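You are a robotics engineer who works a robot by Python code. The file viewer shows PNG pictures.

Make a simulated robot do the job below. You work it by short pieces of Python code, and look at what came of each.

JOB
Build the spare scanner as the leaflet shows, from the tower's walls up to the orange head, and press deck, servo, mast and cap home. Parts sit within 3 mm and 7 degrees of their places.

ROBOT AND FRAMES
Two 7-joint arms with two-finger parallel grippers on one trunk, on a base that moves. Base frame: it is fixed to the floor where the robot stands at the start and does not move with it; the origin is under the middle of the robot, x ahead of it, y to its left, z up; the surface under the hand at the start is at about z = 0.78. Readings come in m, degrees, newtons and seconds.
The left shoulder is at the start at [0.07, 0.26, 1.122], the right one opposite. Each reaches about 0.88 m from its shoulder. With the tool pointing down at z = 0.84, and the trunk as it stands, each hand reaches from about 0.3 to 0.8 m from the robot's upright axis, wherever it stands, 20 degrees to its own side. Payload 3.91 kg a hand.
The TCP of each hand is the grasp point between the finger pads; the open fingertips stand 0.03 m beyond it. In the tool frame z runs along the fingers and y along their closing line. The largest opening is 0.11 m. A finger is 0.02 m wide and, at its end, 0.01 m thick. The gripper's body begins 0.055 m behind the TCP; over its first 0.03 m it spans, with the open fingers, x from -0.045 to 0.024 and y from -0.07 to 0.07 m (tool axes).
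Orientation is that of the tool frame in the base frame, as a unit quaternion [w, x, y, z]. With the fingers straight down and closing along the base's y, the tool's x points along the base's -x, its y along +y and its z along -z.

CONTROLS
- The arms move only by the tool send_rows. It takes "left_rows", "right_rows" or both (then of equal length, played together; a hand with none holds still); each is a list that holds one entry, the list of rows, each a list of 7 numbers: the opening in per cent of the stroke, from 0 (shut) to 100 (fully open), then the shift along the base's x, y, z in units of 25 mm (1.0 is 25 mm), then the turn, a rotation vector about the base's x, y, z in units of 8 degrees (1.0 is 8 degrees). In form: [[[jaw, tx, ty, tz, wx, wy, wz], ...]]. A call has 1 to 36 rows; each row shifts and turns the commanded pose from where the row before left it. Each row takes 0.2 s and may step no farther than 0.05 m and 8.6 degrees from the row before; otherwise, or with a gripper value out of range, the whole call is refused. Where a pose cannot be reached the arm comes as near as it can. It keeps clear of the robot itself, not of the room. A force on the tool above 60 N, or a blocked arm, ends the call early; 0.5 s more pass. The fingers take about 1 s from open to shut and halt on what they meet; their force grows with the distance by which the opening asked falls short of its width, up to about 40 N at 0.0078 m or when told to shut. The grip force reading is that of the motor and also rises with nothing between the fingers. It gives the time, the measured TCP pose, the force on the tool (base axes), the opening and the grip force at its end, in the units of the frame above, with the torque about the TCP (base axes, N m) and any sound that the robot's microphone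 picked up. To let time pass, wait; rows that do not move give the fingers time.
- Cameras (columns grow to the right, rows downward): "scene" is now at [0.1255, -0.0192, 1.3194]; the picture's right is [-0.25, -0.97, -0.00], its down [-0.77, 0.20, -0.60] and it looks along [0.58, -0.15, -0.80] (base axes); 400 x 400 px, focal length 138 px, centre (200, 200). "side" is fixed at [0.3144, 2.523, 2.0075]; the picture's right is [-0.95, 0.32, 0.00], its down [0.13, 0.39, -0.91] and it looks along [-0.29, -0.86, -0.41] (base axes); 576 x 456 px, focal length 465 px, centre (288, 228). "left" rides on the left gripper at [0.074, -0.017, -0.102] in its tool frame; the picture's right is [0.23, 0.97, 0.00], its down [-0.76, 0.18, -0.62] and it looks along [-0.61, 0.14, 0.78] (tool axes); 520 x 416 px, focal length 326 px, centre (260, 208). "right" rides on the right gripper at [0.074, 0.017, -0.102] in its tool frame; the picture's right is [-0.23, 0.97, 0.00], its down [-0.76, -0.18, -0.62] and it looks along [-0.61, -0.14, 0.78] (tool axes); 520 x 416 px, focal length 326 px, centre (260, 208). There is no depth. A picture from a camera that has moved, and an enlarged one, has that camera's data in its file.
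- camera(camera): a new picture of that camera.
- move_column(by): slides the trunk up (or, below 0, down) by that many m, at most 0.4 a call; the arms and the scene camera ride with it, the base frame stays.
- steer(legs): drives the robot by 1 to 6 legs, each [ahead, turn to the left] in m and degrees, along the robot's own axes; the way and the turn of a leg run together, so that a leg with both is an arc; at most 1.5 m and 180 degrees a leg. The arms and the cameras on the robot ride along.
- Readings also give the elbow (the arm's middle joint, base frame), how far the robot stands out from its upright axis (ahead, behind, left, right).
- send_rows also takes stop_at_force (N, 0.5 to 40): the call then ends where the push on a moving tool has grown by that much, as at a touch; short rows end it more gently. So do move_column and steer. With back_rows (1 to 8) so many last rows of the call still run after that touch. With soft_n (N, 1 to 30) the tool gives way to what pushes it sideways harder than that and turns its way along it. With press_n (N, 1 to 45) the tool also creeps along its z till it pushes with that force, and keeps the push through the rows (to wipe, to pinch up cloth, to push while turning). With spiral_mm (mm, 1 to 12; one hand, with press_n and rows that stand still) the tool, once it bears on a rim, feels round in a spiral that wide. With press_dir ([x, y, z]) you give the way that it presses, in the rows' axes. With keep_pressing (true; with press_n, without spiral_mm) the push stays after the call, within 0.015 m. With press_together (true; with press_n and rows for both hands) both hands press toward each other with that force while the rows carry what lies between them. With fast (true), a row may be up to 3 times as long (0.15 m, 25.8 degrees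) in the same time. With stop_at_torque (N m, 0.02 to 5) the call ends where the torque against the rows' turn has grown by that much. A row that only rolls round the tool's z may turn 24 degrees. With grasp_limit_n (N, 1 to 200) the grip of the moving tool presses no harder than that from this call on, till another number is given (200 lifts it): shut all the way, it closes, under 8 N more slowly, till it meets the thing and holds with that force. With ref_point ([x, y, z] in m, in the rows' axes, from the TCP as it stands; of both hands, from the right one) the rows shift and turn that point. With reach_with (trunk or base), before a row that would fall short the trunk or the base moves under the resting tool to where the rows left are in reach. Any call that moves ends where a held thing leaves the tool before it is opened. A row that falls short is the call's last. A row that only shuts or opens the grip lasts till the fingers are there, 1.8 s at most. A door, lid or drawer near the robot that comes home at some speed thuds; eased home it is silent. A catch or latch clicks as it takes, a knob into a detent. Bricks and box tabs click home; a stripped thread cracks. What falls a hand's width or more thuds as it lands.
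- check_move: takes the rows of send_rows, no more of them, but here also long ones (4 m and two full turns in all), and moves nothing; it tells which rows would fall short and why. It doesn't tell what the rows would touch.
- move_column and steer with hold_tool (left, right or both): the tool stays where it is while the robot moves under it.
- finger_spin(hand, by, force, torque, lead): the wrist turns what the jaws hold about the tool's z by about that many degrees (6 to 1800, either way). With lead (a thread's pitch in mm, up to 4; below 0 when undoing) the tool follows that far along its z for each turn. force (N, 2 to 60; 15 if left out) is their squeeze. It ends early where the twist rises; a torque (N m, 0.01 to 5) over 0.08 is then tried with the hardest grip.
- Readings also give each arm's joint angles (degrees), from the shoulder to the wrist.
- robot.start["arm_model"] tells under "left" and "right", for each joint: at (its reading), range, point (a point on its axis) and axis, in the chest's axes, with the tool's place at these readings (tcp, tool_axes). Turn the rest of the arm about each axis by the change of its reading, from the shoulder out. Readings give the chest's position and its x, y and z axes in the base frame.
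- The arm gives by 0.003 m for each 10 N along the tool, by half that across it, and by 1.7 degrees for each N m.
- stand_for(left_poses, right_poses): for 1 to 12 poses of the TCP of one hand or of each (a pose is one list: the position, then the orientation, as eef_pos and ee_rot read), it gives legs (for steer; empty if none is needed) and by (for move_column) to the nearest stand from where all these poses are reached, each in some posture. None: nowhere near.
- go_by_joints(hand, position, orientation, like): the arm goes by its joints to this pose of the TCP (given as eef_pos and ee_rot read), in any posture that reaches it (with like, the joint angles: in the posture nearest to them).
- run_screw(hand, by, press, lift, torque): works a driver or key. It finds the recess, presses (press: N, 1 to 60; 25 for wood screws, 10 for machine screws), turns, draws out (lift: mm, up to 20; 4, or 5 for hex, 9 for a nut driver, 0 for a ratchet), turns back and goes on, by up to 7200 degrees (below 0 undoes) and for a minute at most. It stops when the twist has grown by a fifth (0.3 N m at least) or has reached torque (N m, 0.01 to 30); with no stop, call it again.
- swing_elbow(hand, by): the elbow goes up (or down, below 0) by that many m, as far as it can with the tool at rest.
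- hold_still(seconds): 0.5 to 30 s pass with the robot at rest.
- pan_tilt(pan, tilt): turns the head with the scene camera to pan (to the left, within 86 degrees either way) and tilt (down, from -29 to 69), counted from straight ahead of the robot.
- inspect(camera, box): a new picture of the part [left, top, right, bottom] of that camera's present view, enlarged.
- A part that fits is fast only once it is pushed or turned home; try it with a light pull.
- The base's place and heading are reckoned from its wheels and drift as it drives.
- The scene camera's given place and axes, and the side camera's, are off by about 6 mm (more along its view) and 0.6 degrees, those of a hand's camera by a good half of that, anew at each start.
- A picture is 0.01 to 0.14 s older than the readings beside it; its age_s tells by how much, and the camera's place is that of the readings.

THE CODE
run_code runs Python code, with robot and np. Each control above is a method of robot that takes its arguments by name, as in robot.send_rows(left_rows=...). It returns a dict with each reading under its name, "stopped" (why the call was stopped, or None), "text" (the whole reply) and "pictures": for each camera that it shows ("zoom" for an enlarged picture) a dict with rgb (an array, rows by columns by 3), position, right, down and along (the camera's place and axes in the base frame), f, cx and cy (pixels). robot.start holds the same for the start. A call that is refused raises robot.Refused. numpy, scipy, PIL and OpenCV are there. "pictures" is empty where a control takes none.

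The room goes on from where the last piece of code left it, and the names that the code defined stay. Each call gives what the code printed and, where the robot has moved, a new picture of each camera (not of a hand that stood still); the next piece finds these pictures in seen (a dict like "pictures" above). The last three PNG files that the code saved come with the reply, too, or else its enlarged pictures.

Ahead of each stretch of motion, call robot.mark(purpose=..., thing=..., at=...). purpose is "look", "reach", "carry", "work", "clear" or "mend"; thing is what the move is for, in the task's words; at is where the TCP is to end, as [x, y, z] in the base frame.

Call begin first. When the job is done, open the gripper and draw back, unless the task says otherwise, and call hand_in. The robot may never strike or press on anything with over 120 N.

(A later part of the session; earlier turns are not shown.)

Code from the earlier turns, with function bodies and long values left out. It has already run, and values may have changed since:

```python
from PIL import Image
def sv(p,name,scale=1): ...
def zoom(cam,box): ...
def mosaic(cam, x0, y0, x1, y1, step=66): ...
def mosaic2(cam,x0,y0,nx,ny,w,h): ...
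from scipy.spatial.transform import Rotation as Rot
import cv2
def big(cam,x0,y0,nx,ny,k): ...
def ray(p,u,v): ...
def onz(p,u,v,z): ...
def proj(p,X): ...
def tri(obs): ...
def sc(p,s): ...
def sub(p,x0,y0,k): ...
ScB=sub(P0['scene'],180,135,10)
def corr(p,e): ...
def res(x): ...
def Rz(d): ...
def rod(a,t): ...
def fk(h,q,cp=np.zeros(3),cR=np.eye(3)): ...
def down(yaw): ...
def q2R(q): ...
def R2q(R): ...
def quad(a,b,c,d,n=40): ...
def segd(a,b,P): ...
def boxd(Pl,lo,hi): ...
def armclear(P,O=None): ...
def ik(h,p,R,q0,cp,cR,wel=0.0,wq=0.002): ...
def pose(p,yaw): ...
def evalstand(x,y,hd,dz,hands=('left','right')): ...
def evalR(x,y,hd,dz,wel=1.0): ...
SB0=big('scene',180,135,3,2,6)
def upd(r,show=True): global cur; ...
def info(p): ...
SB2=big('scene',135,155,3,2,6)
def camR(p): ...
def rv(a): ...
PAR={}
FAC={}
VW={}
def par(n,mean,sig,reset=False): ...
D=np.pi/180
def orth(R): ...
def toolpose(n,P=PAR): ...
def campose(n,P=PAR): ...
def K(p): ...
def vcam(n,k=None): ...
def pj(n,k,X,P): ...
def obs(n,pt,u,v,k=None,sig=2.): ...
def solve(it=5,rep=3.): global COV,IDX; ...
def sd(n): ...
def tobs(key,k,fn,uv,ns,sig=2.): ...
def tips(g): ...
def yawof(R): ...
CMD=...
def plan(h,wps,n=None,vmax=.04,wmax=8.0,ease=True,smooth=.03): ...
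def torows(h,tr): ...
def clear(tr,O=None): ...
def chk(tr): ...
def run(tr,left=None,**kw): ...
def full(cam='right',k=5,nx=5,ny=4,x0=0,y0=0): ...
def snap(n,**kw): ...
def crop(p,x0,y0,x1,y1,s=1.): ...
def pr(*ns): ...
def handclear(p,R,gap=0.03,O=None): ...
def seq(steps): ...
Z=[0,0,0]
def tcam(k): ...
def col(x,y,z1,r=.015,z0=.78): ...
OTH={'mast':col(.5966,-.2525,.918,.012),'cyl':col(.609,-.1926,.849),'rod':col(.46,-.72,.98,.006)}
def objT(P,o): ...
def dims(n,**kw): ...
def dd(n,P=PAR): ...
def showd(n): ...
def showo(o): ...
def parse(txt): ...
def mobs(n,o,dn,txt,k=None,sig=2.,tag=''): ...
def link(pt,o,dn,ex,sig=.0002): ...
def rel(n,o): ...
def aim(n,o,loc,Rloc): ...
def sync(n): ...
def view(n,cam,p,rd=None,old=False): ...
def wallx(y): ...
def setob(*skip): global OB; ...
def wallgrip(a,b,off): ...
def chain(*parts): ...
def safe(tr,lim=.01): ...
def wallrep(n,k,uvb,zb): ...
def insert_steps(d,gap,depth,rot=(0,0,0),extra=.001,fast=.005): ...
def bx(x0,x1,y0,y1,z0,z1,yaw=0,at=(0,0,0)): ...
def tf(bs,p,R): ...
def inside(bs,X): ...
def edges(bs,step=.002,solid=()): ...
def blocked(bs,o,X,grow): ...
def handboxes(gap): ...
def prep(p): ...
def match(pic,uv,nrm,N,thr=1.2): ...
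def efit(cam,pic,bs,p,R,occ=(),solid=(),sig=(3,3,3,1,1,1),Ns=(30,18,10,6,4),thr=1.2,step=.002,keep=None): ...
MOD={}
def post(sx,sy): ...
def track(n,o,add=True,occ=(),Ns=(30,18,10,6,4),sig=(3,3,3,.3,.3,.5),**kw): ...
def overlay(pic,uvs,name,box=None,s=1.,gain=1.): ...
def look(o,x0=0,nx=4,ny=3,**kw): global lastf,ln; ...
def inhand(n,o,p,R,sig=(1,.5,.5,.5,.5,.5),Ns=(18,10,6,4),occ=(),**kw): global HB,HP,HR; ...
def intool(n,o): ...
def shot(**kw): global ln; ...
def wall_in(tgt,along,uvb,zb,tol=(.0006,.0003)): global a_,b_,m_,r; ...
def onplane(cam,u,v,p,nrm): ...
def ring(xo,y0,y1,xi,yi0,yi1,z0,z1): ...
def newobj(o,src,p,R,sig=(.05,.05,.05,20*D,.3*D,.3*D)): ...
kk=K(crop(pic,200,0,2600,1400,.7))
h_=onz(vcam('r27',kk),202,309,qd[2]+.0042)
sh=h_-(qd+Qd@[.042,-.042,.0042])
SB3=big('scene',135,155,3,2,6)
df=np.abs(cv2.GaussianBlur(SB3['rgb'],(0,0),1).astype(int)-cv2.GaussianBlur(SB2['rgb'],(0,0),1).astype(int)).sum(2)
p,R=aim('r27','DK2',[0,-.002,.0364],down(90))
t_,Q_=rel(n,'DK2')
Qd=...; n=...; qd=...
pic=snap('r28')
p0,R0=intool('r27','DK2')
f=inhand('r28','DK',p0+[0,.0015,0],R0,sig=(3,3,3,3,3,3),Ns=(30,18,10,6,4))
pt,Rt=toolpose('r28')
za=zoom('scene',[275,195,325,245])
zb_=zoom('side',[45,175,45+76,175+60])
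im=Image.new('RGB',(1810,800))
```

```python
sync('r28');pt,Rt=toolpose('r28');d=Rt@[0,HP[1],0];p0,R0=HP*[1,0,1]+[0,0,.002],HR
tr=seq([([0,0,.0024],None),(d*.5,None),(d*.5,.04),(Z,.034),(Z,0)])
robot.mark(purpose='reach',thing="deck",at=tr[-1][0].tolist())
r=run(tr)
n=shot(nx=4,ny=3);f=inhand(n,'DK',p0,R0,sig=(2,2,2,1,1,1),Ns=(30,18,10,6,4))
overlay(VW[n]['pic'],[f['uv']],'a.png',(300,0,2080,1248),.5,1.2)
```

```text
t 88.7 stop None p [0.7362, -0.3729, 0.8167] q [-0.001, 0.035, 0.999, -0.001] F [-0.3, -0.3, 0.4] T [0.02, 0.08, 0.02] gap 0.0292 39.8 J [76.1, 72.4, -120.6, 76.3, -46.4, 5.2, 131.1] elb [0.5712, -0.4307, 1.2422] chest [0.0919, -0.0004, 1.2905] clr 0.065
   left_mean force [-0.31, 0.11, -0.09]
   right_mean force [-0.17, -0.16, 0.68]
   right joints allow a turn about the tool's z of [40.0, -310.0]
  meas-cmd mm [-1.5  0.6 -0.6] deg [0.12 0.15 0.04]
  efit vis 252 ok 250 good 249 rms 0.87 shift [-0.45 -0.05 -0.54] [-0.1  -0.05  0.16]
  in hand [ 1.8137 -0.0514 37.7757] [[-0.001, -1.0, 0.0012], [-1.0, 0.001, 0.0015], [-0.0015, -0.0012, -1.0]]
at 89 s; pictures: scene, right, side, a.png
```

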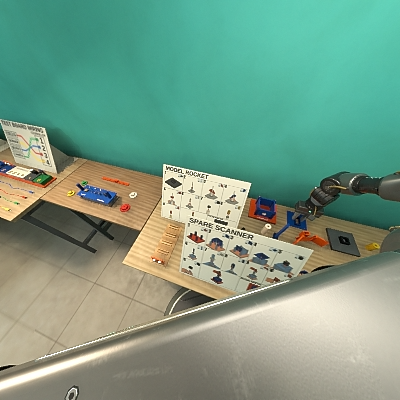

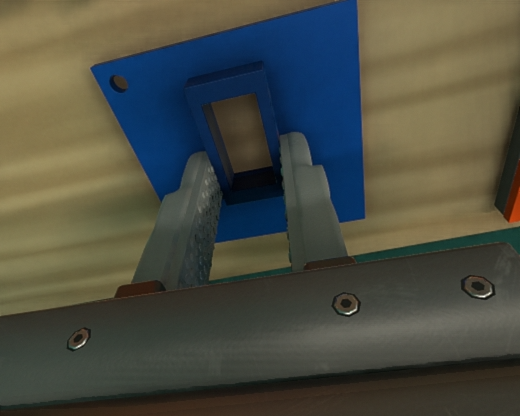

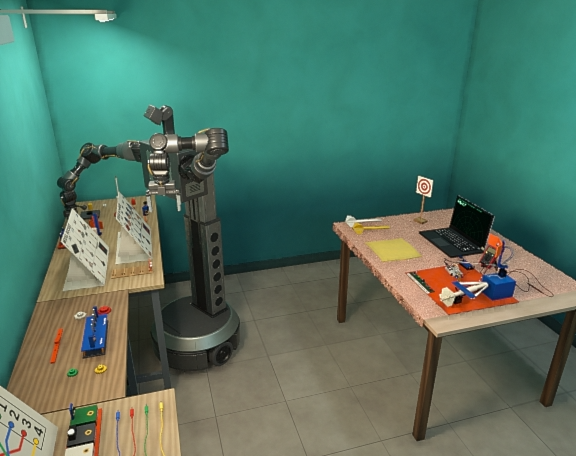

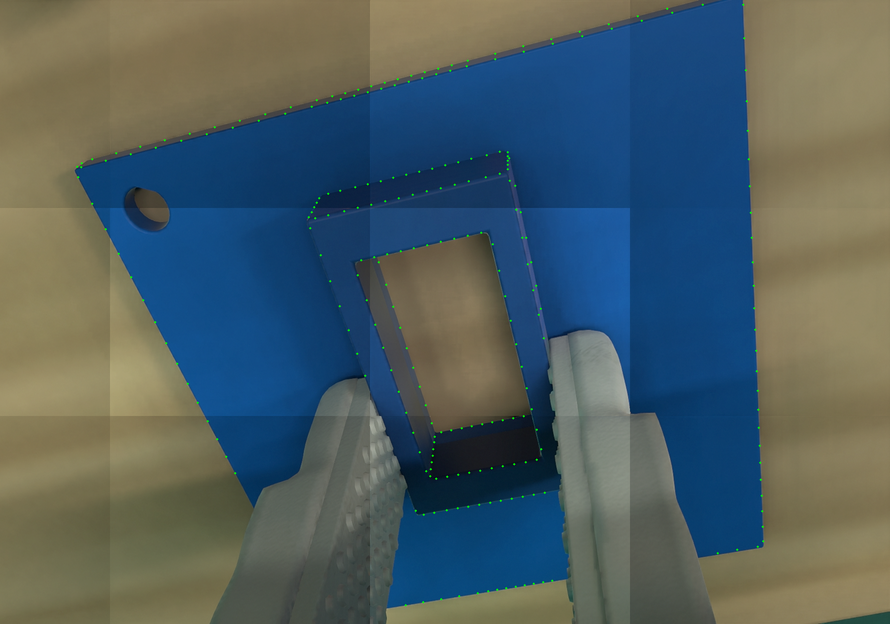

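```python
_plan=plan
def plan2(wps,vmax=.04,wmax=8.,smooth=.03,head=3.,tail=6.):
    fine=_plan('right',wps,n=400,vmax=vmax,wmax=wmax,ease=False,smooth=smooth)
    c=CMD['right'];allp=[(c['p'],c['R'],c['jaw'])]+fine
    L=np.r_[0,np.cumsum([max(np.linalg.norm(b[0]-a[0])/vmax,np.linalg.norm(Rot.from_matrix(b[1]@a[1].T).as_rotvec())/D/wmax,1e-6) for a,b in zip(allp[:-1],allp[1:])])]
    for n in range(2,80):
        v=np.minimum(1,np.minimum((np.arange(n)+.7)/head,((n-np.arange(n)-.3)/tail)**1.2))
        if v.sum()>=L[-1]:break
    out=[]
    for t in np.cumsum(v)/v.sum()*L[-1]:
        u=np.interp(t,L,np.arange(401));i=min(int(u),399);f_=u-i;a,b=allp[i],allp[i+1]
        out.append((a[0]+(b[0]-a[0])*f_,rv(Rot.from_matrix(b[1]@a[1].T).as_rotvec()*f_)@a[1],a[2]+(b[2]-a[2])*f_))
    return out
def toolfor(o,loc,Rl=np.eye(3)):
    """tool pose that puts the held part at loc in the frame of o"""
    q,Q=objT(PAR,o);R=Q@Rl@HR.T;return q+Q@np.array(loc)-R@HP,R
def heldin(n,o):
    t,Q_=rel(n,o);p=t+Q_@HP;w=Rot.from_matrix(Q_@HR).as_rotvec()/D;print('  held part at mm',(p*1e3).round(2),'deg',w.round(2));return p,w
sync(ln);c=CMD['right']['p'];HELD=([-.05,-.051,.022],[.053,.051,.039]);setob()
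tg,Rg=toolfor('B',[0,0,.014])
tr=plan2([(c+[0,0,.06],None,None),(c+[0,.02,.125],down(15),None),(tg+[0,-.01,.04],Rg,None),(tg,None,None)])
print([round(boxd((OTH['tower']-t[0])@t[1],*HELD),3) for t in tr]);setob('tower')
if safe(tr):
    robot.mark(purpose='carry',thing="deck",at=tg.tolist());r=run(tr)
    n=shot(nx=5,ny=3);f=inhand(n,'DK',HP,HR,sig=(1,1,1,1,1,1),Ns=(14,8,5,4));fb=track(n,'B',Ns=(14,8,5,4),sig=(1,1,1,.1,.1,.1));solve(3);sync(n);heldin(n,'B')
    overlay(VW[n]['pic'],[f['uv'],fb['uv']],'a.png',(300,0,2080,1248),.6,1.2)
```

```text
[np.float64(0.102), np.float64(0.093), np.float64(0.087), np.float64(0.075), np.float64(0.071), np.float64(0.064), np.float64(0.053), np.float64(0.05), np.float64(0.047), np.float64(0.043), np.float64(0.041), np.float64(0.041), np.float64(0.042), np.float64(0.042), np.float64(0.04), np.float64(0.027), np.float64(0.013), np.float64(0.005), np.float64(0.003)]
19 rows {'fing': (0.074, [0.74, -0.37, 0.82]), 'body': (0.029, [0.74, -0.26, 0.94]), 'cam': (0.074, [0.74, -0.37, 0.82]), 'held': (0.03, [0.74, -0.37, 0.86])} every row is in reach
t 92.8 stop None p [0.7393, -0.183, 0.9068] q [-0.001, -0.687, 0.727, 0.0] F [-0.3, 0.5, -0.6] T [-0.01, -0.03, 0.01] gap 0.0292 40.2 J [92.1, 59.7, -119.0, 94.1, -62.8, -0.8, 67.1] elb [0.6229, -0.3542, 1.2823] chest [0.0923, -0.0005, 1.2882] clr 0.062
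   right joints allow a turn about the tool's z of [110.0, -240.0]
  meas-cmd mm [-1.1  0.1  0.7] deg [-0.03  0.01 -0.02]
  efit vis 252 ok 249 good 246 rms 1.08 shift [ 0.03 -0.01 -0.  ] [-0.04  0.09 -0.01]
  in hand [ 1.8409 -0.0603 37.7713] [[-0.0012, -1.0, -0.0003], [-1.0, 0.0012, 0.0008], [-0.0008, 0.0003, -1.0]]
  efit vis 45 ok 42 good 40 rms 1.09 shift [-1.13  0.32 -0.79] [-0.01  0.02  0.  ]
right mount mm [ 4.65 -2.68  5.21] deg [-0.18 -0.04 -0.23] sd [0.03 0.03 0.03 0.01 0.01 0.01]
  held part at mm [ 0.13  0.2  15.19] deg [-0.05  0.06 -0.07]
at 93 s; pictures: scene, right, side, a.png
```

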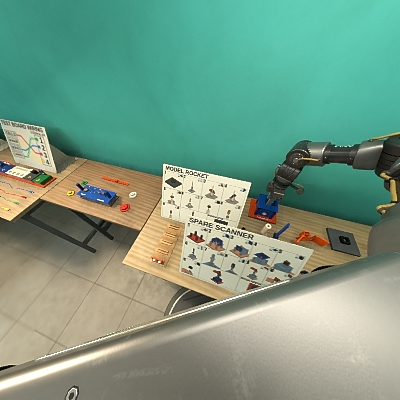

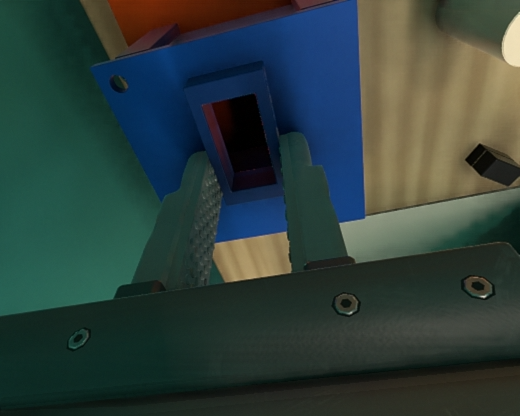

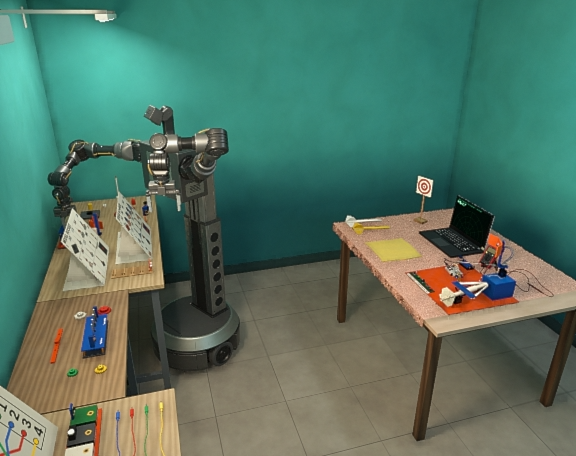

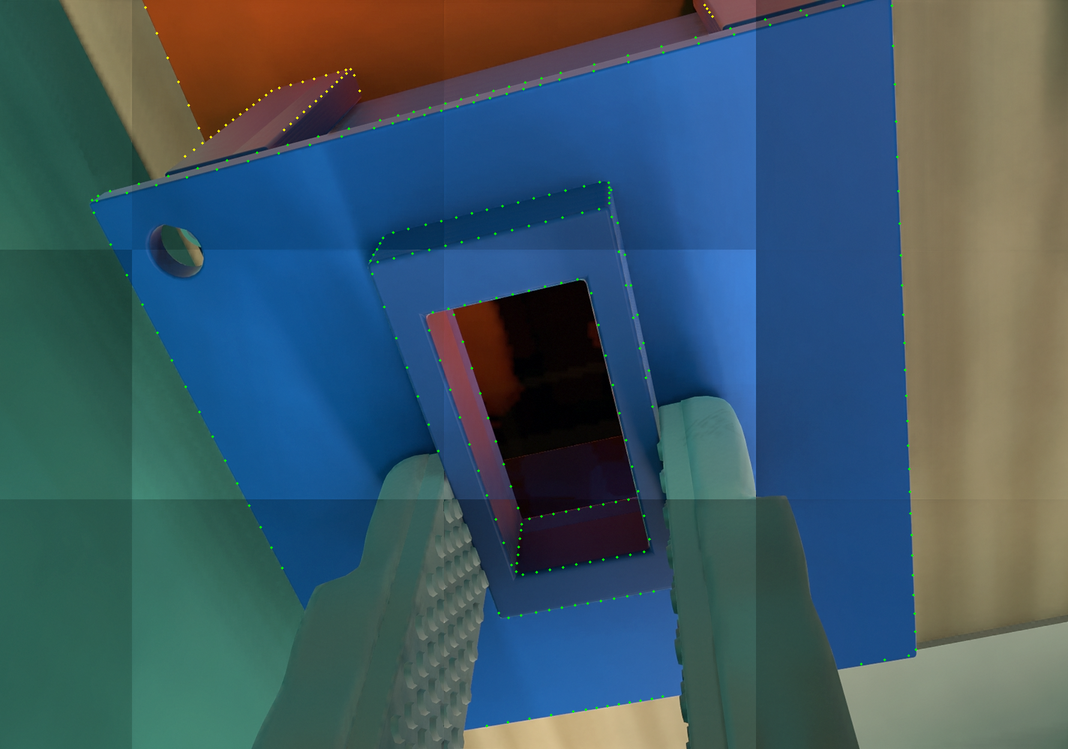

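```python
q,Q=objT(PAR,'B')
tr=seq([(Q@[-.0001,-.0002,-.002],None)]+[([0,0,-.0015],None)]*7+[([0,0,-.001],None)]*4)
robot.mark(purpose='carry',thing="deck",at=tr[-1][0].tolist());r=run(tr,stop_at_force=5)
def both(held,tgt,nx=4,ny=3,x0=0,hs=(1,1,1,1,1,1),ts=(1,1,1,.1,.1,.1),Ns=(14,8,5,4),hocc=(),**kw):
    global f,fb
    n=shot(nx=nx,ny=ny,x0=x0);f=inhand(n,held,HP,HR,sig=hs,Ns=(14,8,5,4),occ=hocc);fb=track(n,tgt,Ns=Ns,sig=ts,**kw);solve(3);sync(n);return heldin(n,tgt)
both('DK','B');overlay(VW[ln]['pic'],[f['uv'],fb['uv']],'a.png',(300,0,1300,700),.7,1.2)
```

```text
t 95.6 stop stopped in row 11 (right hand): the force on the tool changed by as much as was asked; the commanded pose now lies on the row's line, as far along as the tool got p [0.74, -0.1828, 0.8938] q [0.0, -0.687, 0.727, -0.001] F [-2.2, -0.5, -1.3] T [-0.01, -0.12, -0.04] gap 0.0292 40.3 J [90.1, 59.2, -118.9, 93.1, -61.2, -1.6, 66.7] elb [0.6246, -0.3506, 1.2737] chest [0.0918, -0.0006, 1.2881] clr 0.063
   right joints allow a turn about the tool's z of [110.0, -240.0]
   heard snap
   stopped in row 11 (right hand) the force on the tool changed by as much as was asked; the commanded pose now lies on the row's line, as far along as the tool got
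  meas-cmd mm [-0.4  0.3  3. ] deg [-0.07 -0.17  0.05]
  STOPPED, command reset
  efit vis 252 ok 250 good 247 rms 1.07 shift [ 0.01  0.   -0.02] [0.02 0.02 0.  ]
  in hand [ 1.8492 -0.0556 37.7507] [[-0.0011, -1.0, -0.0007], [-1.0, 0.0011, 0.0013], [-0.0013, 0.0007, -1.0]]
  efit vis 36 ok 35 good 35 rms 0.96 shift [-0.39  0.72 -0.47] [0.01 0.01 0.01]
right mount mm [ 4.65 -2.68  5.21] deg [-0.18 -0.04 -0.23] sd [0.03 0.03 0.03 0.01 0.01 0.01]
  held part at mm [-0.14 -0.12  1.41] deg [-0.1  -0.22 -0.12]
at 96 s; pictures: scene, right, side, a.png
```

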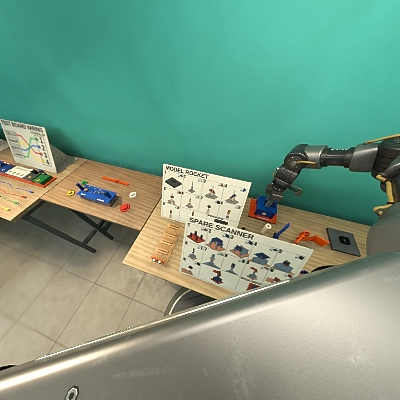

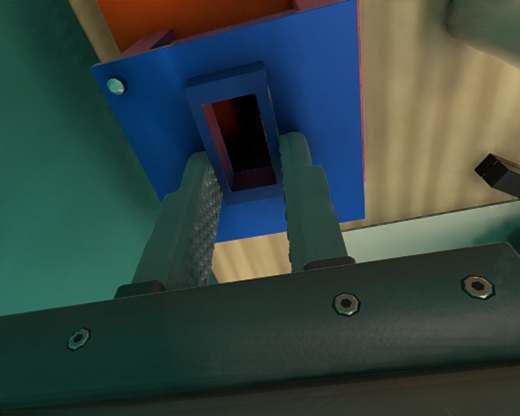

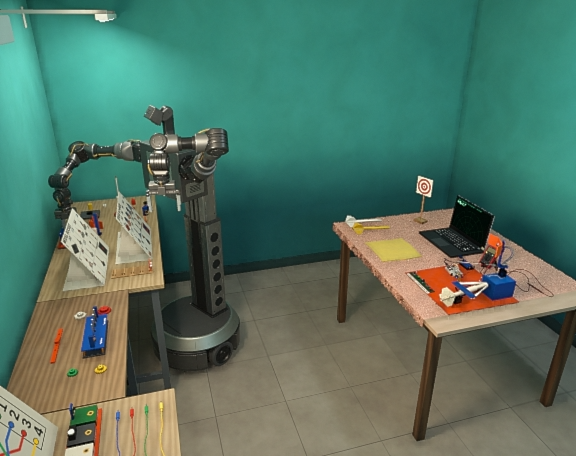

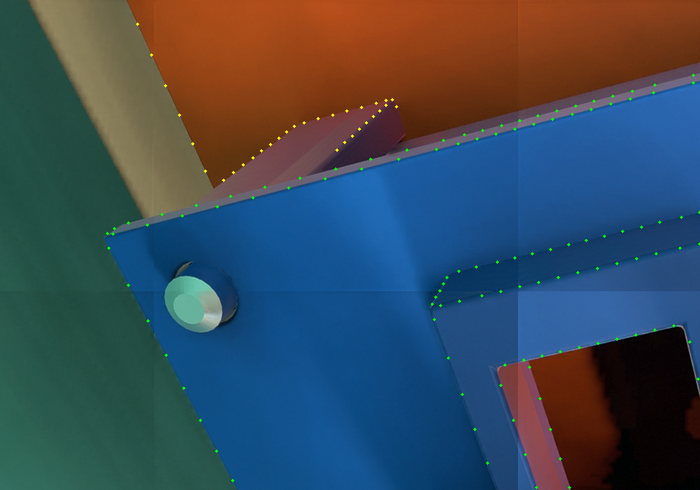

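```python
def resync():
    CMD['right']['p']=np.array(cur['right_eef_pos']);CMD['right']['R']=q2R(cur['right_ee_rot'])
robot.mark(purpose='work',thing="deck",at=(CMD['right']['p']-[0,0,.0014]).tolist())
r=run(seq([(Z,None)]*5),press_n=20);print([l for l in r['text'].split('\n') if 'press' in l or 'heard' in l]);both('DK','B')
r=upd(robot.hold_still(seconds=.5)) if False else r
```

```text
t 96.8 stop None p [0.74, -0.1827, 0.8938] q [0.0, -0.687, 0.727, -0.001] F [-2.0, -4.3, 19.2] T [-0.05, 0.01, 0.0] gap 0.0292 39.9 J [89.7, 59.0, -118.7, 92.5, -61.1, -1.5, 66.3] elb [0.6246, -0.352, 1.2774] chest [0.089, -0.0002, 1.2885] clr 0.064
   left_mean force [0.1, 0.1, 0.03]
   right_mean force [-0.66, -3.17, 16.2]
   right joints allow a turn about the tool's z of [110.0, -240.0]
  meas-cmd mm [0.  0.4 0.3] deg [-0.02  0.07  0.1 ]
[]
  efit vis 252 ok 250 good 246 rms 1.05 shift [ 0.   -0.01 -0.  ] [ 0.    0.01 -0.  ]
  in hand [ 1.8532 -0.0611 37.7477] [[-0.0012, -1.0, -0.0007], [-1.0, 0.0012, 0.0013], [-0.0013, 0.0007, -1.0]]
  efit vis 36 ok 36 good 36 rms 1.09 shift [-0.78  0.61  0.34] [ 0.01 -0.    0.02]
right mount mm [ 4.65 -2.68  5.21] deg [-0.18 -0.04 -0.23] sd [0.03 0.03 0.03 0.01 0.01 0.01]
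  held part at mm [0.32 0.05 0.56] deg [-0.11 -0.21 -0.16]
at 97 s; pictures: scene, side, 673_zoom.png, 674_zoom.png, 675_zoom.png
```

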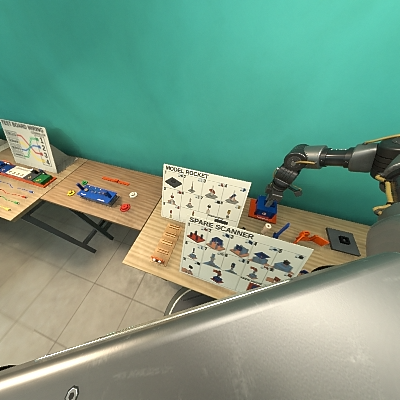

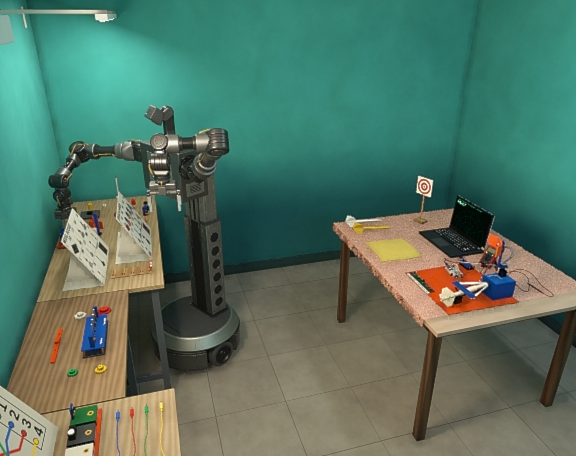

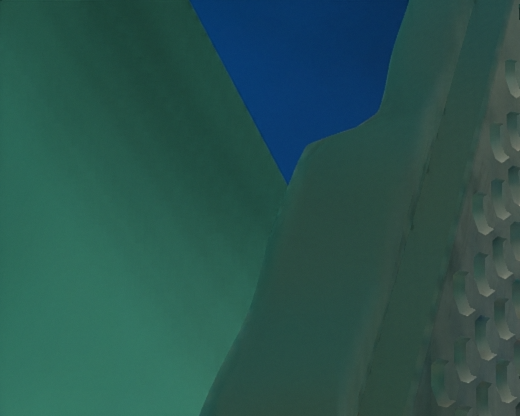

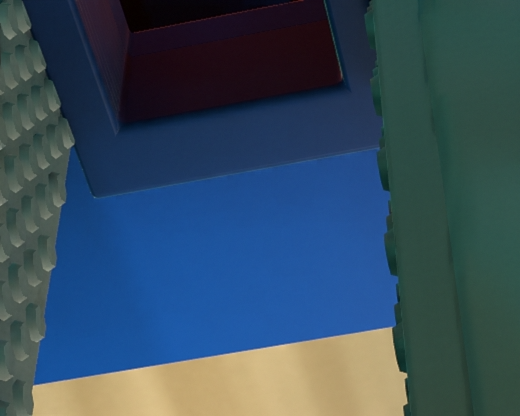

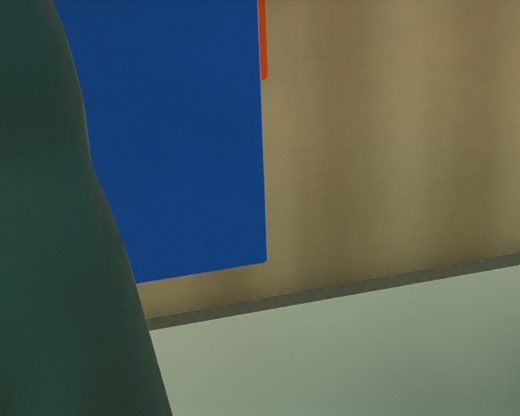

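```python
robot.mark(purpose='work',thing="deck",at=(CMD['right']['p']+[0,0,.001]).tolist())
r=run(seq([([0,0,.0007],None)]*2+[(Z,None)]*3));both('DK','B')
Image.new('RGB',(8,8)).save('a.png')
```

```text
t 97.9 stop None p [0.74, -0.1827, 0.8938] q [0.0, -0.687, 0.727, -0.001] F [-1.6, -2.9, 15.9] T [-0.06, 0.0, 0.04] gap 0.0292 39.8 J [89.7, 59.1, -118.6, 92.6, -61.2, -1.5, 66.3] elb [0.6246, -0.352, 1.2774] chest [0.0892, -0.0002, 1.2885] clr 0.064
   left_mean force [-0.14, 0.06, -0.24]
   right_mean force [-0.78, -3.44, 16.71]
   right joints allow a turn about the tool's z of [110.0, -240.0]
  meas-cmd mm [-0.4  0.2 -0.2] deg [-0.02  0.07  0.13]
  efit vis 252 ok 250 good 246 rms 1.05 shift [ 0.   -0.   -0.01] [ 0.   -0.01 -0.  ]
  in hand [ 1.8551 -0.0617 37.74  ] [[-0.0012, -1.0, -0.0005], [-1.0, 0.0012, 0.0014], [-0.0014, 0.0005, -1.0]]
  efit vis 36 ok 35 good 35 rms 1.08 shift [-0.44  0.66 -0.22] [0.01 0.01 0.01]
right mount mm [ 4.65 -2.68  5.21] deg [-0.18 -0.04 -0.23] sd [0.03 0.03 0.03 0.01 0.01 0.01]
  held part at mm [-0.02 -0.07  1.22] deg [-0.09 -0.23 -0.14]
at 98 s; pictures: scene, side, a.png
```

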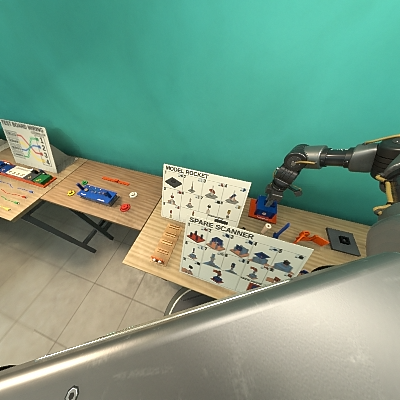

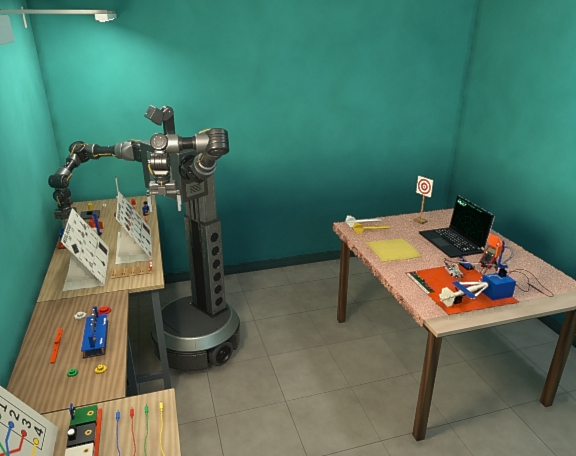

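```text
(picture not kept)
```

```python
def pull(target=-2.5,maxup=.016):
    global r
    up=0
    while up<maxup:
        Fz=cur.get('right_mean force',cur['right_contact_force'])[2] if up>0 else cur['right_contact_force'][2]
        if Fz<target+.7:break
        d=max(.0008,(Fz-target)/3200);n_=int(np.ceil(d/.0016));up+=d
        r=run(seq([([0,0,d/n_],None)]*n_+[(Z,None)]*3))
        if up>d and abs(r['right_mean force'][2]-Fz)<.5 and abs(Fz)<2:print('no growing pull');break
    print('rose',up)
pull();both('DK','B')
sv(zoom('scene',[240,175,300,235]),'a.png',1.5)
```

```text
t 99.4 stop None p [0.74, -0.1828, 0.8938] q [0.0, -0.687, 0.727, -0.001] F [0.0, -0.1, 2.6] T [-0.04, -0.11, 0.0] gap 0.0292 40.0 J [89.8, 59.3, -118.4, 93.0, -61.4, -1.7, 66.5] elb [0.6266, -0.353, 1.2718] chest [0.091, -0.0004, 1.2879] clr 0.063
   left_mean force [0.26, -0.14, -0.26]
   right_mean force [-0.84, -0.38, 2.28]
   right joints allow a turn about the tool's z of [110.0, -240.0]
  meas-cmd mm [-0.   0.2 -5.2] deg [-0.02  0.08  0.11]
t 100.3 stop None p [0.74, -0.1828, 0.8938] q [0.0, -0.687, 0.727, -0.001] F [-0.8, 0.0, 0.7] T [0.0, -0.16, -0.03] gap 0.0292 39.8 J [89.8, 59.3, -118.4, 93.1, -61.4, -1.8, 66.5] elb [0.6266, -0.353, 1.2718] chest [0.0913, -0.0004, 1.2879] clr 0.063
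   left_mean force [0.04, 0.12, 0.05]
   right_mean force [-0.62, 0.29, -0.25]
   right joints allow a turn about the tool's z of [110.0, -240.0]
  meas-cmd mm [-0.   0.2 -6.7] deg [-0.02  0.08  0.11]
t 101.2 stop None p [0.74, -0.1828, 0.8938] q [0.0, -0.687, 0.727, -0.001] F [-0.9, 1.5, -2.9] T [-0.05, -0.18, 0.0] gap 0.0292 40.1 J [89.8, 59.3, -118.4, 93.2, -61.4, -1.8, 66.6] elb [0.6266, -0.353, 1.2718] chest [0.0915, -0.0005, 1.2879] clr 0.064
   left_mean force [-0.22, 0.07, 0.14]
   right_mean force [-1.76, 0.27, -2.61]
   right joints allow a turn about the tool's z of [110.0, -240.0]
  meas-cmd mm [-0.   0.2 -7.5] deg [-0.02  0.08  0.11]
rose 0.00804375
  efit vis 252 ok 250 good 247 rms 1.07 shift [ 0.    0.   -0.01] [0.01 0.   0.  ]
  in hand [ 1.8581 -0.0608 37.7349] [[-0.0011, -1.0, -0.0006], [-1.0, 0.0011, 0.0016], [-0.0016, 0.0006, -1.0]]
  efit vis 36 ok 35 good 35 rms 0.98 shift [-0.25  0.57 -0.44] [0.   0.01 0.01]
right mount mm [ 4.65 -2.68  5.21] deg [-0.18 -0.04 -0.23] sd [0.03 0.03 0.03 0.01 0.01 0.01]
  held part at mm [-0.15 -0.11  1.44] deg [-0.07 -0.22 -0.14]
at 101 s; pictures: scene, side, a.png
```

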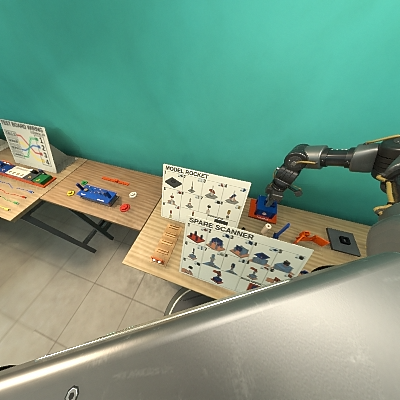

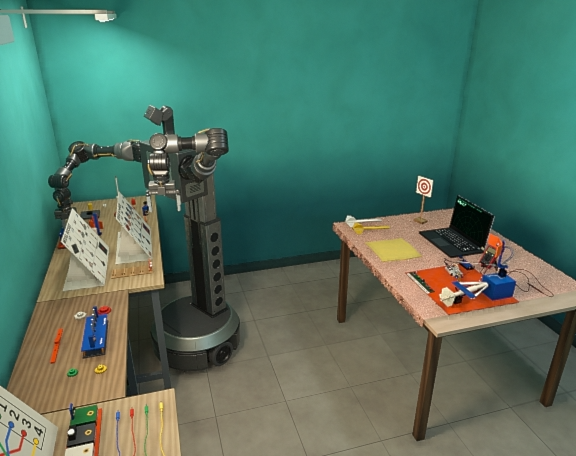

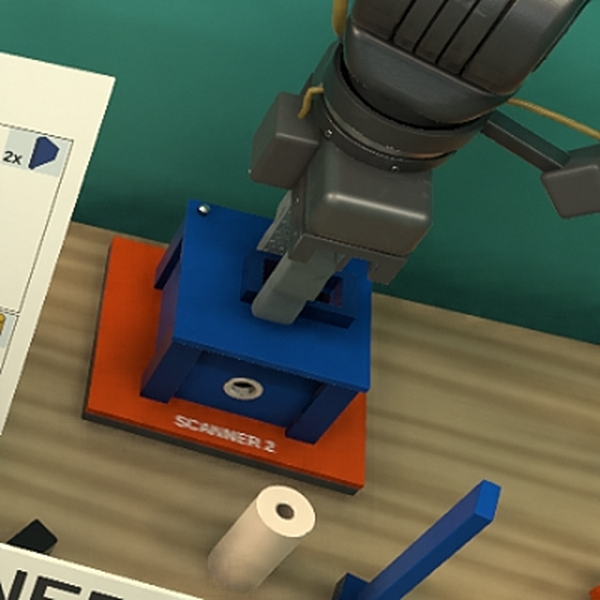

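```python
cS=crop(SB0,640,440,940,570,5);cP=crop(SB0,700,180,800,260,5)
im=Image.new('RGB',(2000,650));im.paste(Image.fromarray((255*(cS['rgb']/255.)**.6).astype(np.uint8)),(0,0));im.paste(Image.fromarray(cP['rgb']),(1500,0));im.resize((1600,520),Image.LANCZOS).save('a.png')
```

```text
at 101 s; pictures: a.png
```

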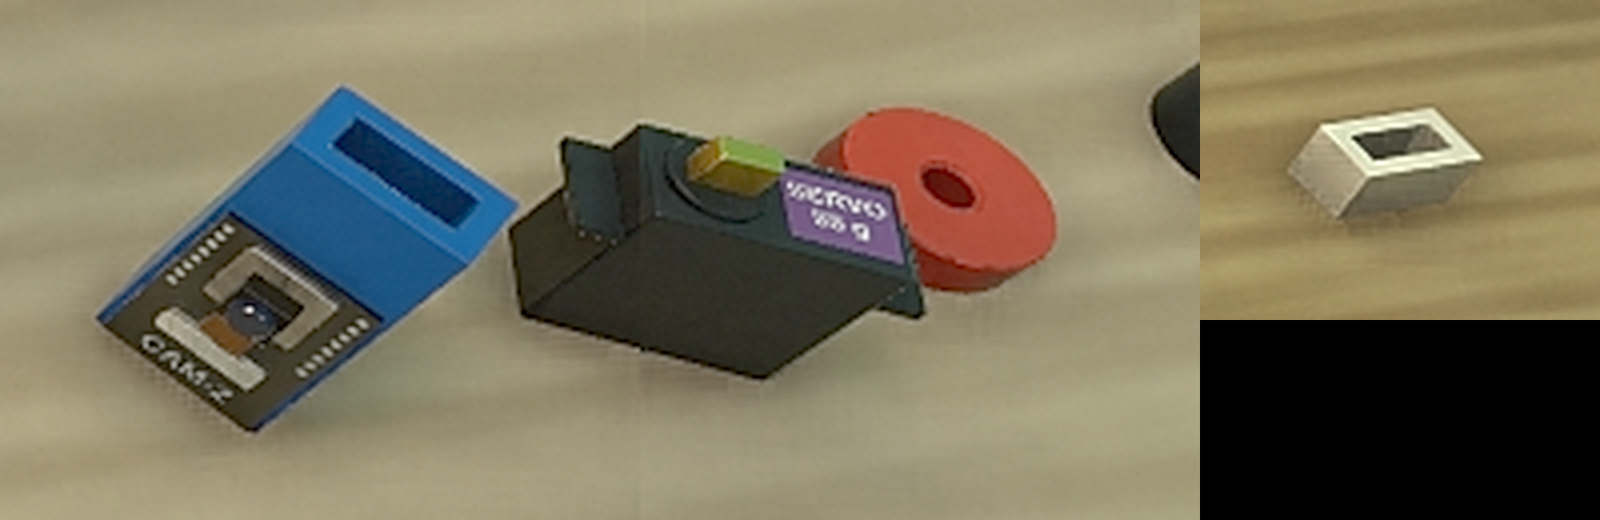

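```python
TS=[1,1,.0005,1,.05*D,.05*D]
par('SV',[.3,-.57,.779,-40*D,0,0],TS);dims('dS',a=(10,.5),b=(20,.5),h=(37,5),f=(9,2),F=(27,3),g=(29,5),k=(47,5))
par('SL',[.31,-.48,.779,-40*D,0,0],TS);dims('dL',a=(8,2),b=(15,2),h=(60,10),i=(4.5,1),j=(10.5,1))
par('SP',[.57,-.72,.779,0,0,0],TS);dims('dP',a=(8,2),b=(15,2),h=(12,5),i=(4.5,1),j=(10.5,1))
mobs('s0','SV','dS','-a,b,0:522,315;-a,-b,0:765,381;a,b,0:508,232;a,b,h:640,123;-a,b,h:645,213;-a,-b,h:914,275;a,-b,h:897,184;f,F,g:563,137;-f,-F,g:925,317;0,.01,k:752,162',K(sc(cS,.8)),4)
mobs('s0','SL','dL','a,b,h:343,85;-a,b,h:290,143;a,-b,h:521,205;-a,-b,h:468,266;-a,b,0:95,317;-a,-b,0:255,432;i,j,h:358,117;-i,j,h:331,149;i,-j,h:477,201;-i,-j,h:451,230',K(sc(cS,.8)),4)
mobs('s0','SP','dP','a,b,h:122,124;a,-b,h:234,107;-a,-b,h:285,158;-a,b,h:168,176;-a,b,0:137,220;a,b,0:88,170',K(sc(cP,.8)),4)
link('sleeve','SL','dL','0,0,h',.0005);link('spacer','SP','dP','0,0,h',.0005)
solve()
for o,d_ in(('SV','dS'),('SL','dL'),('SP','dP')):showo(o);showd(d_)
print('red ring',onz(vcam('s0',K(sc(cS,.8))),948,184,.789),'nose',onz(vcam('s0',K(ScB)),1475,640,.779))
```

```text
right mount mm [ 4.65 -2.68  5.21] deg [-0.18 -0.04 -0.23] sd [0.03 0.03 0.03 0.01 0.01 0.01]
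SV [ 0.2993 -0.5608  0.779 ] yaw,tilt [-31.9  -0.    0. ] sd [0.79 1.25 0.5  0.8  0.05 0.05]
dS {'a': (9.45, 0.27), 'b': (19.93, 0.23), 'h': (37.0, 0.64), 'f': (9.73, 0.7), 'F': (26.88, 0.49), 'g': (28.22, 0.75), 'k': (46.27, 0.92)}
SL [ 0.31   -0.4791  0.779 ] yaw,tilt [-64.04   0.    -0.  ] sd [0.75 1.2  0.5  0.95 0.05 0.05]
dL {'a': (8.81, 0.44), 'b': (14.88, 0.23), 'h': (60.8, 0.79), 'i': (4.5, 0.41), 'j': (10.06, 0.27)}
SP [ 0.5738 -0.7255  0.779 ] yaw,tilt [-1.52 -0.    0.  ] sd [1.05 1.33 0.49 1.79 0.05 0.05]
dP {'a': (8.82, 0.43), 'b': (14.92, 0.57), 'h': (13.46, 0.87), 'i': (4.5, 1.0), 'j': (10.5, 1.0)}
red ring [ 0.3037 -0.6232  0.789 ] nose [ 0.3855 -0.7131  0.779 ]
at 101 s; pictures: none, as the robot has not moved
```

```python
MOD['SV']=[bx(-10,10,-20,20,0,36.5),bx(-9.5,9.5,20,27,26,28.3),bx(-9.5,9.5,-20,-27,26,28.3),bx(-3,3,5,15,38.5,46)]
def tube(a,b,i,j,z0,z1):return ring(a,-b,b,i,-j,j,z0,z1)
MOD['SL']=tube(9,15,4.5,10.5,0,60);MOD['SP']=tube(9,15,4.5,10.5,0,14)
def cloud(o,bs=None):
    q,Q=objT(PAR,o);return edges(bs or MOD[o],.004)[0]@Q.T+q
OTH['sleeve']=cloud('SL');OTH['nose']=col(.3855,-.713,.835);OTH['tower']=cloud('B',MOD['DK'])
HELD=None;HB=[];setob('tower')
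c=CMD['right']['p'];qs,Qs=objT(PAR,'SV');g=qs+[0,0,.095]
rel_=seq([(Z,.042)])
tr=chain(lambda:rel_,lambda:plan2([(c+[0,0,.06],None,None),([.69,-.36,1.0],down(80),None),([.5,-.52,.99],down(68),None),(g+[0,0,.075],Qs@down(90),None),(g,None,None)],tail=4))
if safe(tr):
    robot.mark(purpose='clear',thing="deck",at=c.tolist());run(tr[:1])
    robot.mark(purpose='reach',thing="servo",at=(qs+[0,0,.06]).tolist());r=run(tr[1:])
    n=shot(nx=5,ny=4);cv_=crop(VW[n]['pic'],600,100,1900,1400,1);overlay(cv_,[],'a.png',gain=1.7);print(pj(n,K(cv_),np.array([[.01,.02,.037],[-.01,-.02,.037]])@Qs.T+qs,PAR))
```

```text
24 rows {'fing': (0.047, [0.3, -0.56, 0.88]), 'body': (0.043, [0.74, -0.18, 0.89]), 'cam': (0.108, [0.74, -0.18, 0.89])} right hand would fall short: row 9, 10, 11, 12, 13, 14, 15, 16, 17, 18, 19, 20 (row 9: joint 3, 5 at its end (1 is at the shoulder); short by 0.017 m and 1.0 degrees; another posture of the arm reaches the last pose; with reach_with the robot looks for a place from which the rows are in reach)
at 101 s; pictures: scene, side
```

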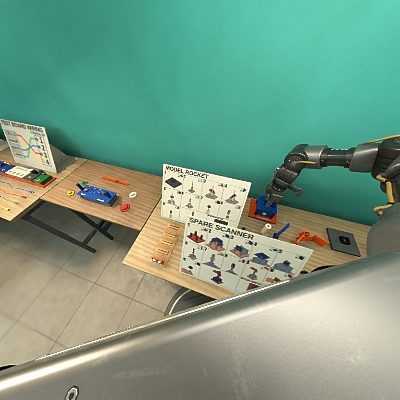

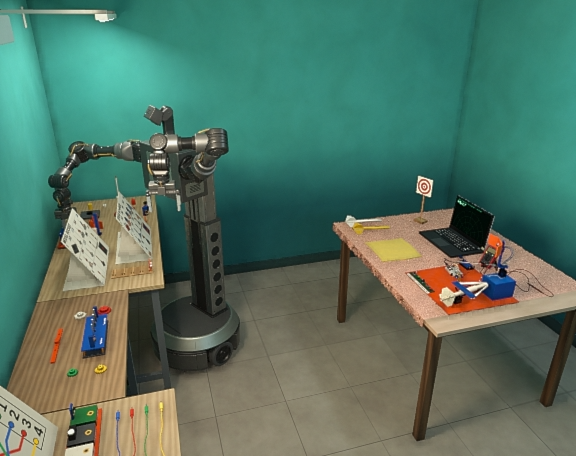

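```python
def test(wps):
    c_=CMD['right'];p,R=c_['p'],c_['R'];rows=[]
    for p1,yaw in wps:
        R1=down(yaw) if np.isscalar(yaw) else yaw;p1=np.array(p1);rows.append([50.]+list(map(float,(p1-p)/.025))+list(map(float,Rot.from_matrix(R1@R.T).as_rotvec()/D/8)));p,R=p1,R1
    return robot.check_move(right_rows=[rows])['text'][:330]
for z in(.94,.91,.885):
    print(z,test([(c+[0,0,.04],87),([.72,-.36,.935],80),([.56,-.47,z],68),([.42,-.55,z],60),([.2993,-.5608,z],58),([.2993,-.5608,.839],58)]))
for dz in(0,.05,.1,.15):
  for yw in(88,0):
    print('spacer, trunk lower by',dz,yw,test([(c+[0,0,.04],87),([.72,-.36,.935],yw),([.64,-.58,.87+dz],yw),([.574,-.7255,.85+dz],yw),([.574,-.7255,.815+dz],yw)]))
for dz in(0,.07,.135):
    print('high, trunk up by',dz,test([([.74,-.185,1.05-dz],87),([.74,-.185,1.1-dz],87),([.74,-.185,1.14-dz],87),([.74,-.185,1.17-dz],87)]))
print('sleeve',test([(c+[0,0,.04],87),([.72,-.36,.935],80),([.56,-.47,.9],50),([.42,-.49,.9],26),([.31,-.479,.9],26),([.31,-.479,.85],26)]))
```

```text
0.94 every row is in reach
0.91 every row is in reach
0.885 every row is in reach
spacer, trunk lower by 0 88 every row is in reach
spacer, trunk lower by 0 0 every row is in reach
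spacer, trunk lower by 0.05 88 every row is in reach
spacer, trunk lower by 0.05 0 every row is in reach
spacer, trunk lower by 0.1 88 every row is in reach
spacer, trunk lower by 0.1 0 every row is in reach
spacer, trunk lower by 0.15 88 every row is in reach
spacer, trunk lower by 0.15 0 every row is in reach
high, trunk up by 0 every row is in reach
high, trunk up by 0.07 every row is in reach
high, trunk up by 0.135 every row is in reach
sleeve every row is in reach
at 101 s; pictures: scene, side
```

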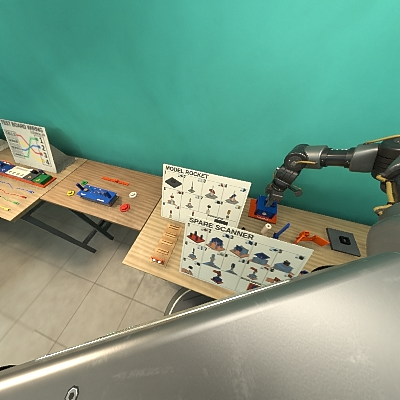

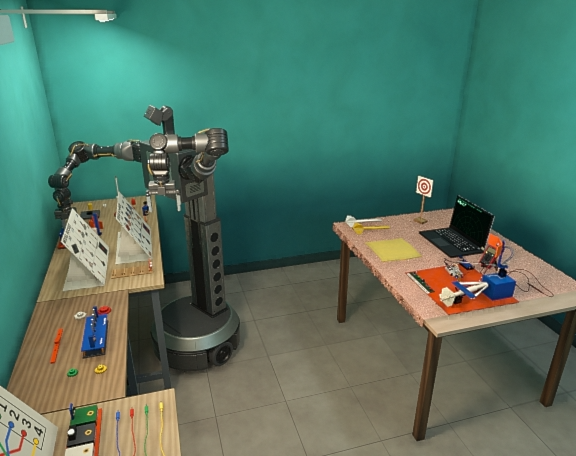

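```python
tr=chain(lambda:rel_,lambda:plan2([(c+[0,0,.05],None,None),([.715,-.36,.935],down(80),None),([.56,-.48,.915],down(68),None),([.42,-.55,.91],down(60),None),(g+[0,0,.03],Qs@down(90),None),(g,None,None)],tail=4))
if safe(tr):
    robot.mark(purpose='clear',thing="deck",at=c.tolist());run(tr[:1])
    robot.mark(purpose='reach',thing="servo",at=(qs+[0,0,.06]).tolist());r=run(tr[1:])
    n=shot(nx=5,ny=4);cv_=crop(VW[n]['pic'],600,100,1900,1400,1);overlay(cv_,[],'a.png',gain=1.7);print(pj(n,K(cv_),np.array([[.01,.02,.037],[-.01,-.02,.037]])@Qs.T+qs,PAR))
```

```text
22 rows {'fing': (0.047, [0.3, -0.56, 0.88]), 'body': (0.043, [0.74, -0.18, 0.89]), 'cam': (0.086, [0.47, -0.52, 0.91])} every row is in reach
t 102.0 stop None p [0.74, -0.1826, 0.8952] q [0.001, -0.687, 0.727, -0.001] F [-0.6, -0.2, 0.1] T [0.0, -0.01, 0.03] gap 0.0417 0.0 J [89.9, 59.3, -118.4, 93.2, -61.6, -1.7, 66.6] elb [0.6255, -0.3561, 1.269] chest [0.0914, -0.0004, 1.2879] clr 0.064
   left_mean force [-0.23, 0.0, -0.12]
   right_mean force [-0.72, 0.07, -1.15]
   right joints allow a turn about the tool's z of [110.0, -240.0]
  meas-cmd mm [0.1 0.4 1.8] deg [ 0.03 -0.02  0.1 ]
t 106.7 stop None p [0.2997, -0.562, 0.8756] q [0.001, -0.486, 0.874, 0.001] F [-1.0, 0.0, 0.4] T [0.03, 0.0, 0.03] gap 0.0417 0.1 J [77.3, 142.2, -134.8, 112.5, -37.1, -7.9, 23.7] elb [0.1626, -0.5501, 1.329] chest [0.0908, -0.0003, 1.2881] clr 0.140
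   right joints allow a turn about the tool's z of [150.0, -200.0]
  meas-cmd mm [ 0.4 -1.2  1.6] deg [ 0.16 -0.05  0.05]
[[620.6034 747.5322]
 [718.1455 357.1935]]
at 107 s; pictures: scene, right, side, a.png
```

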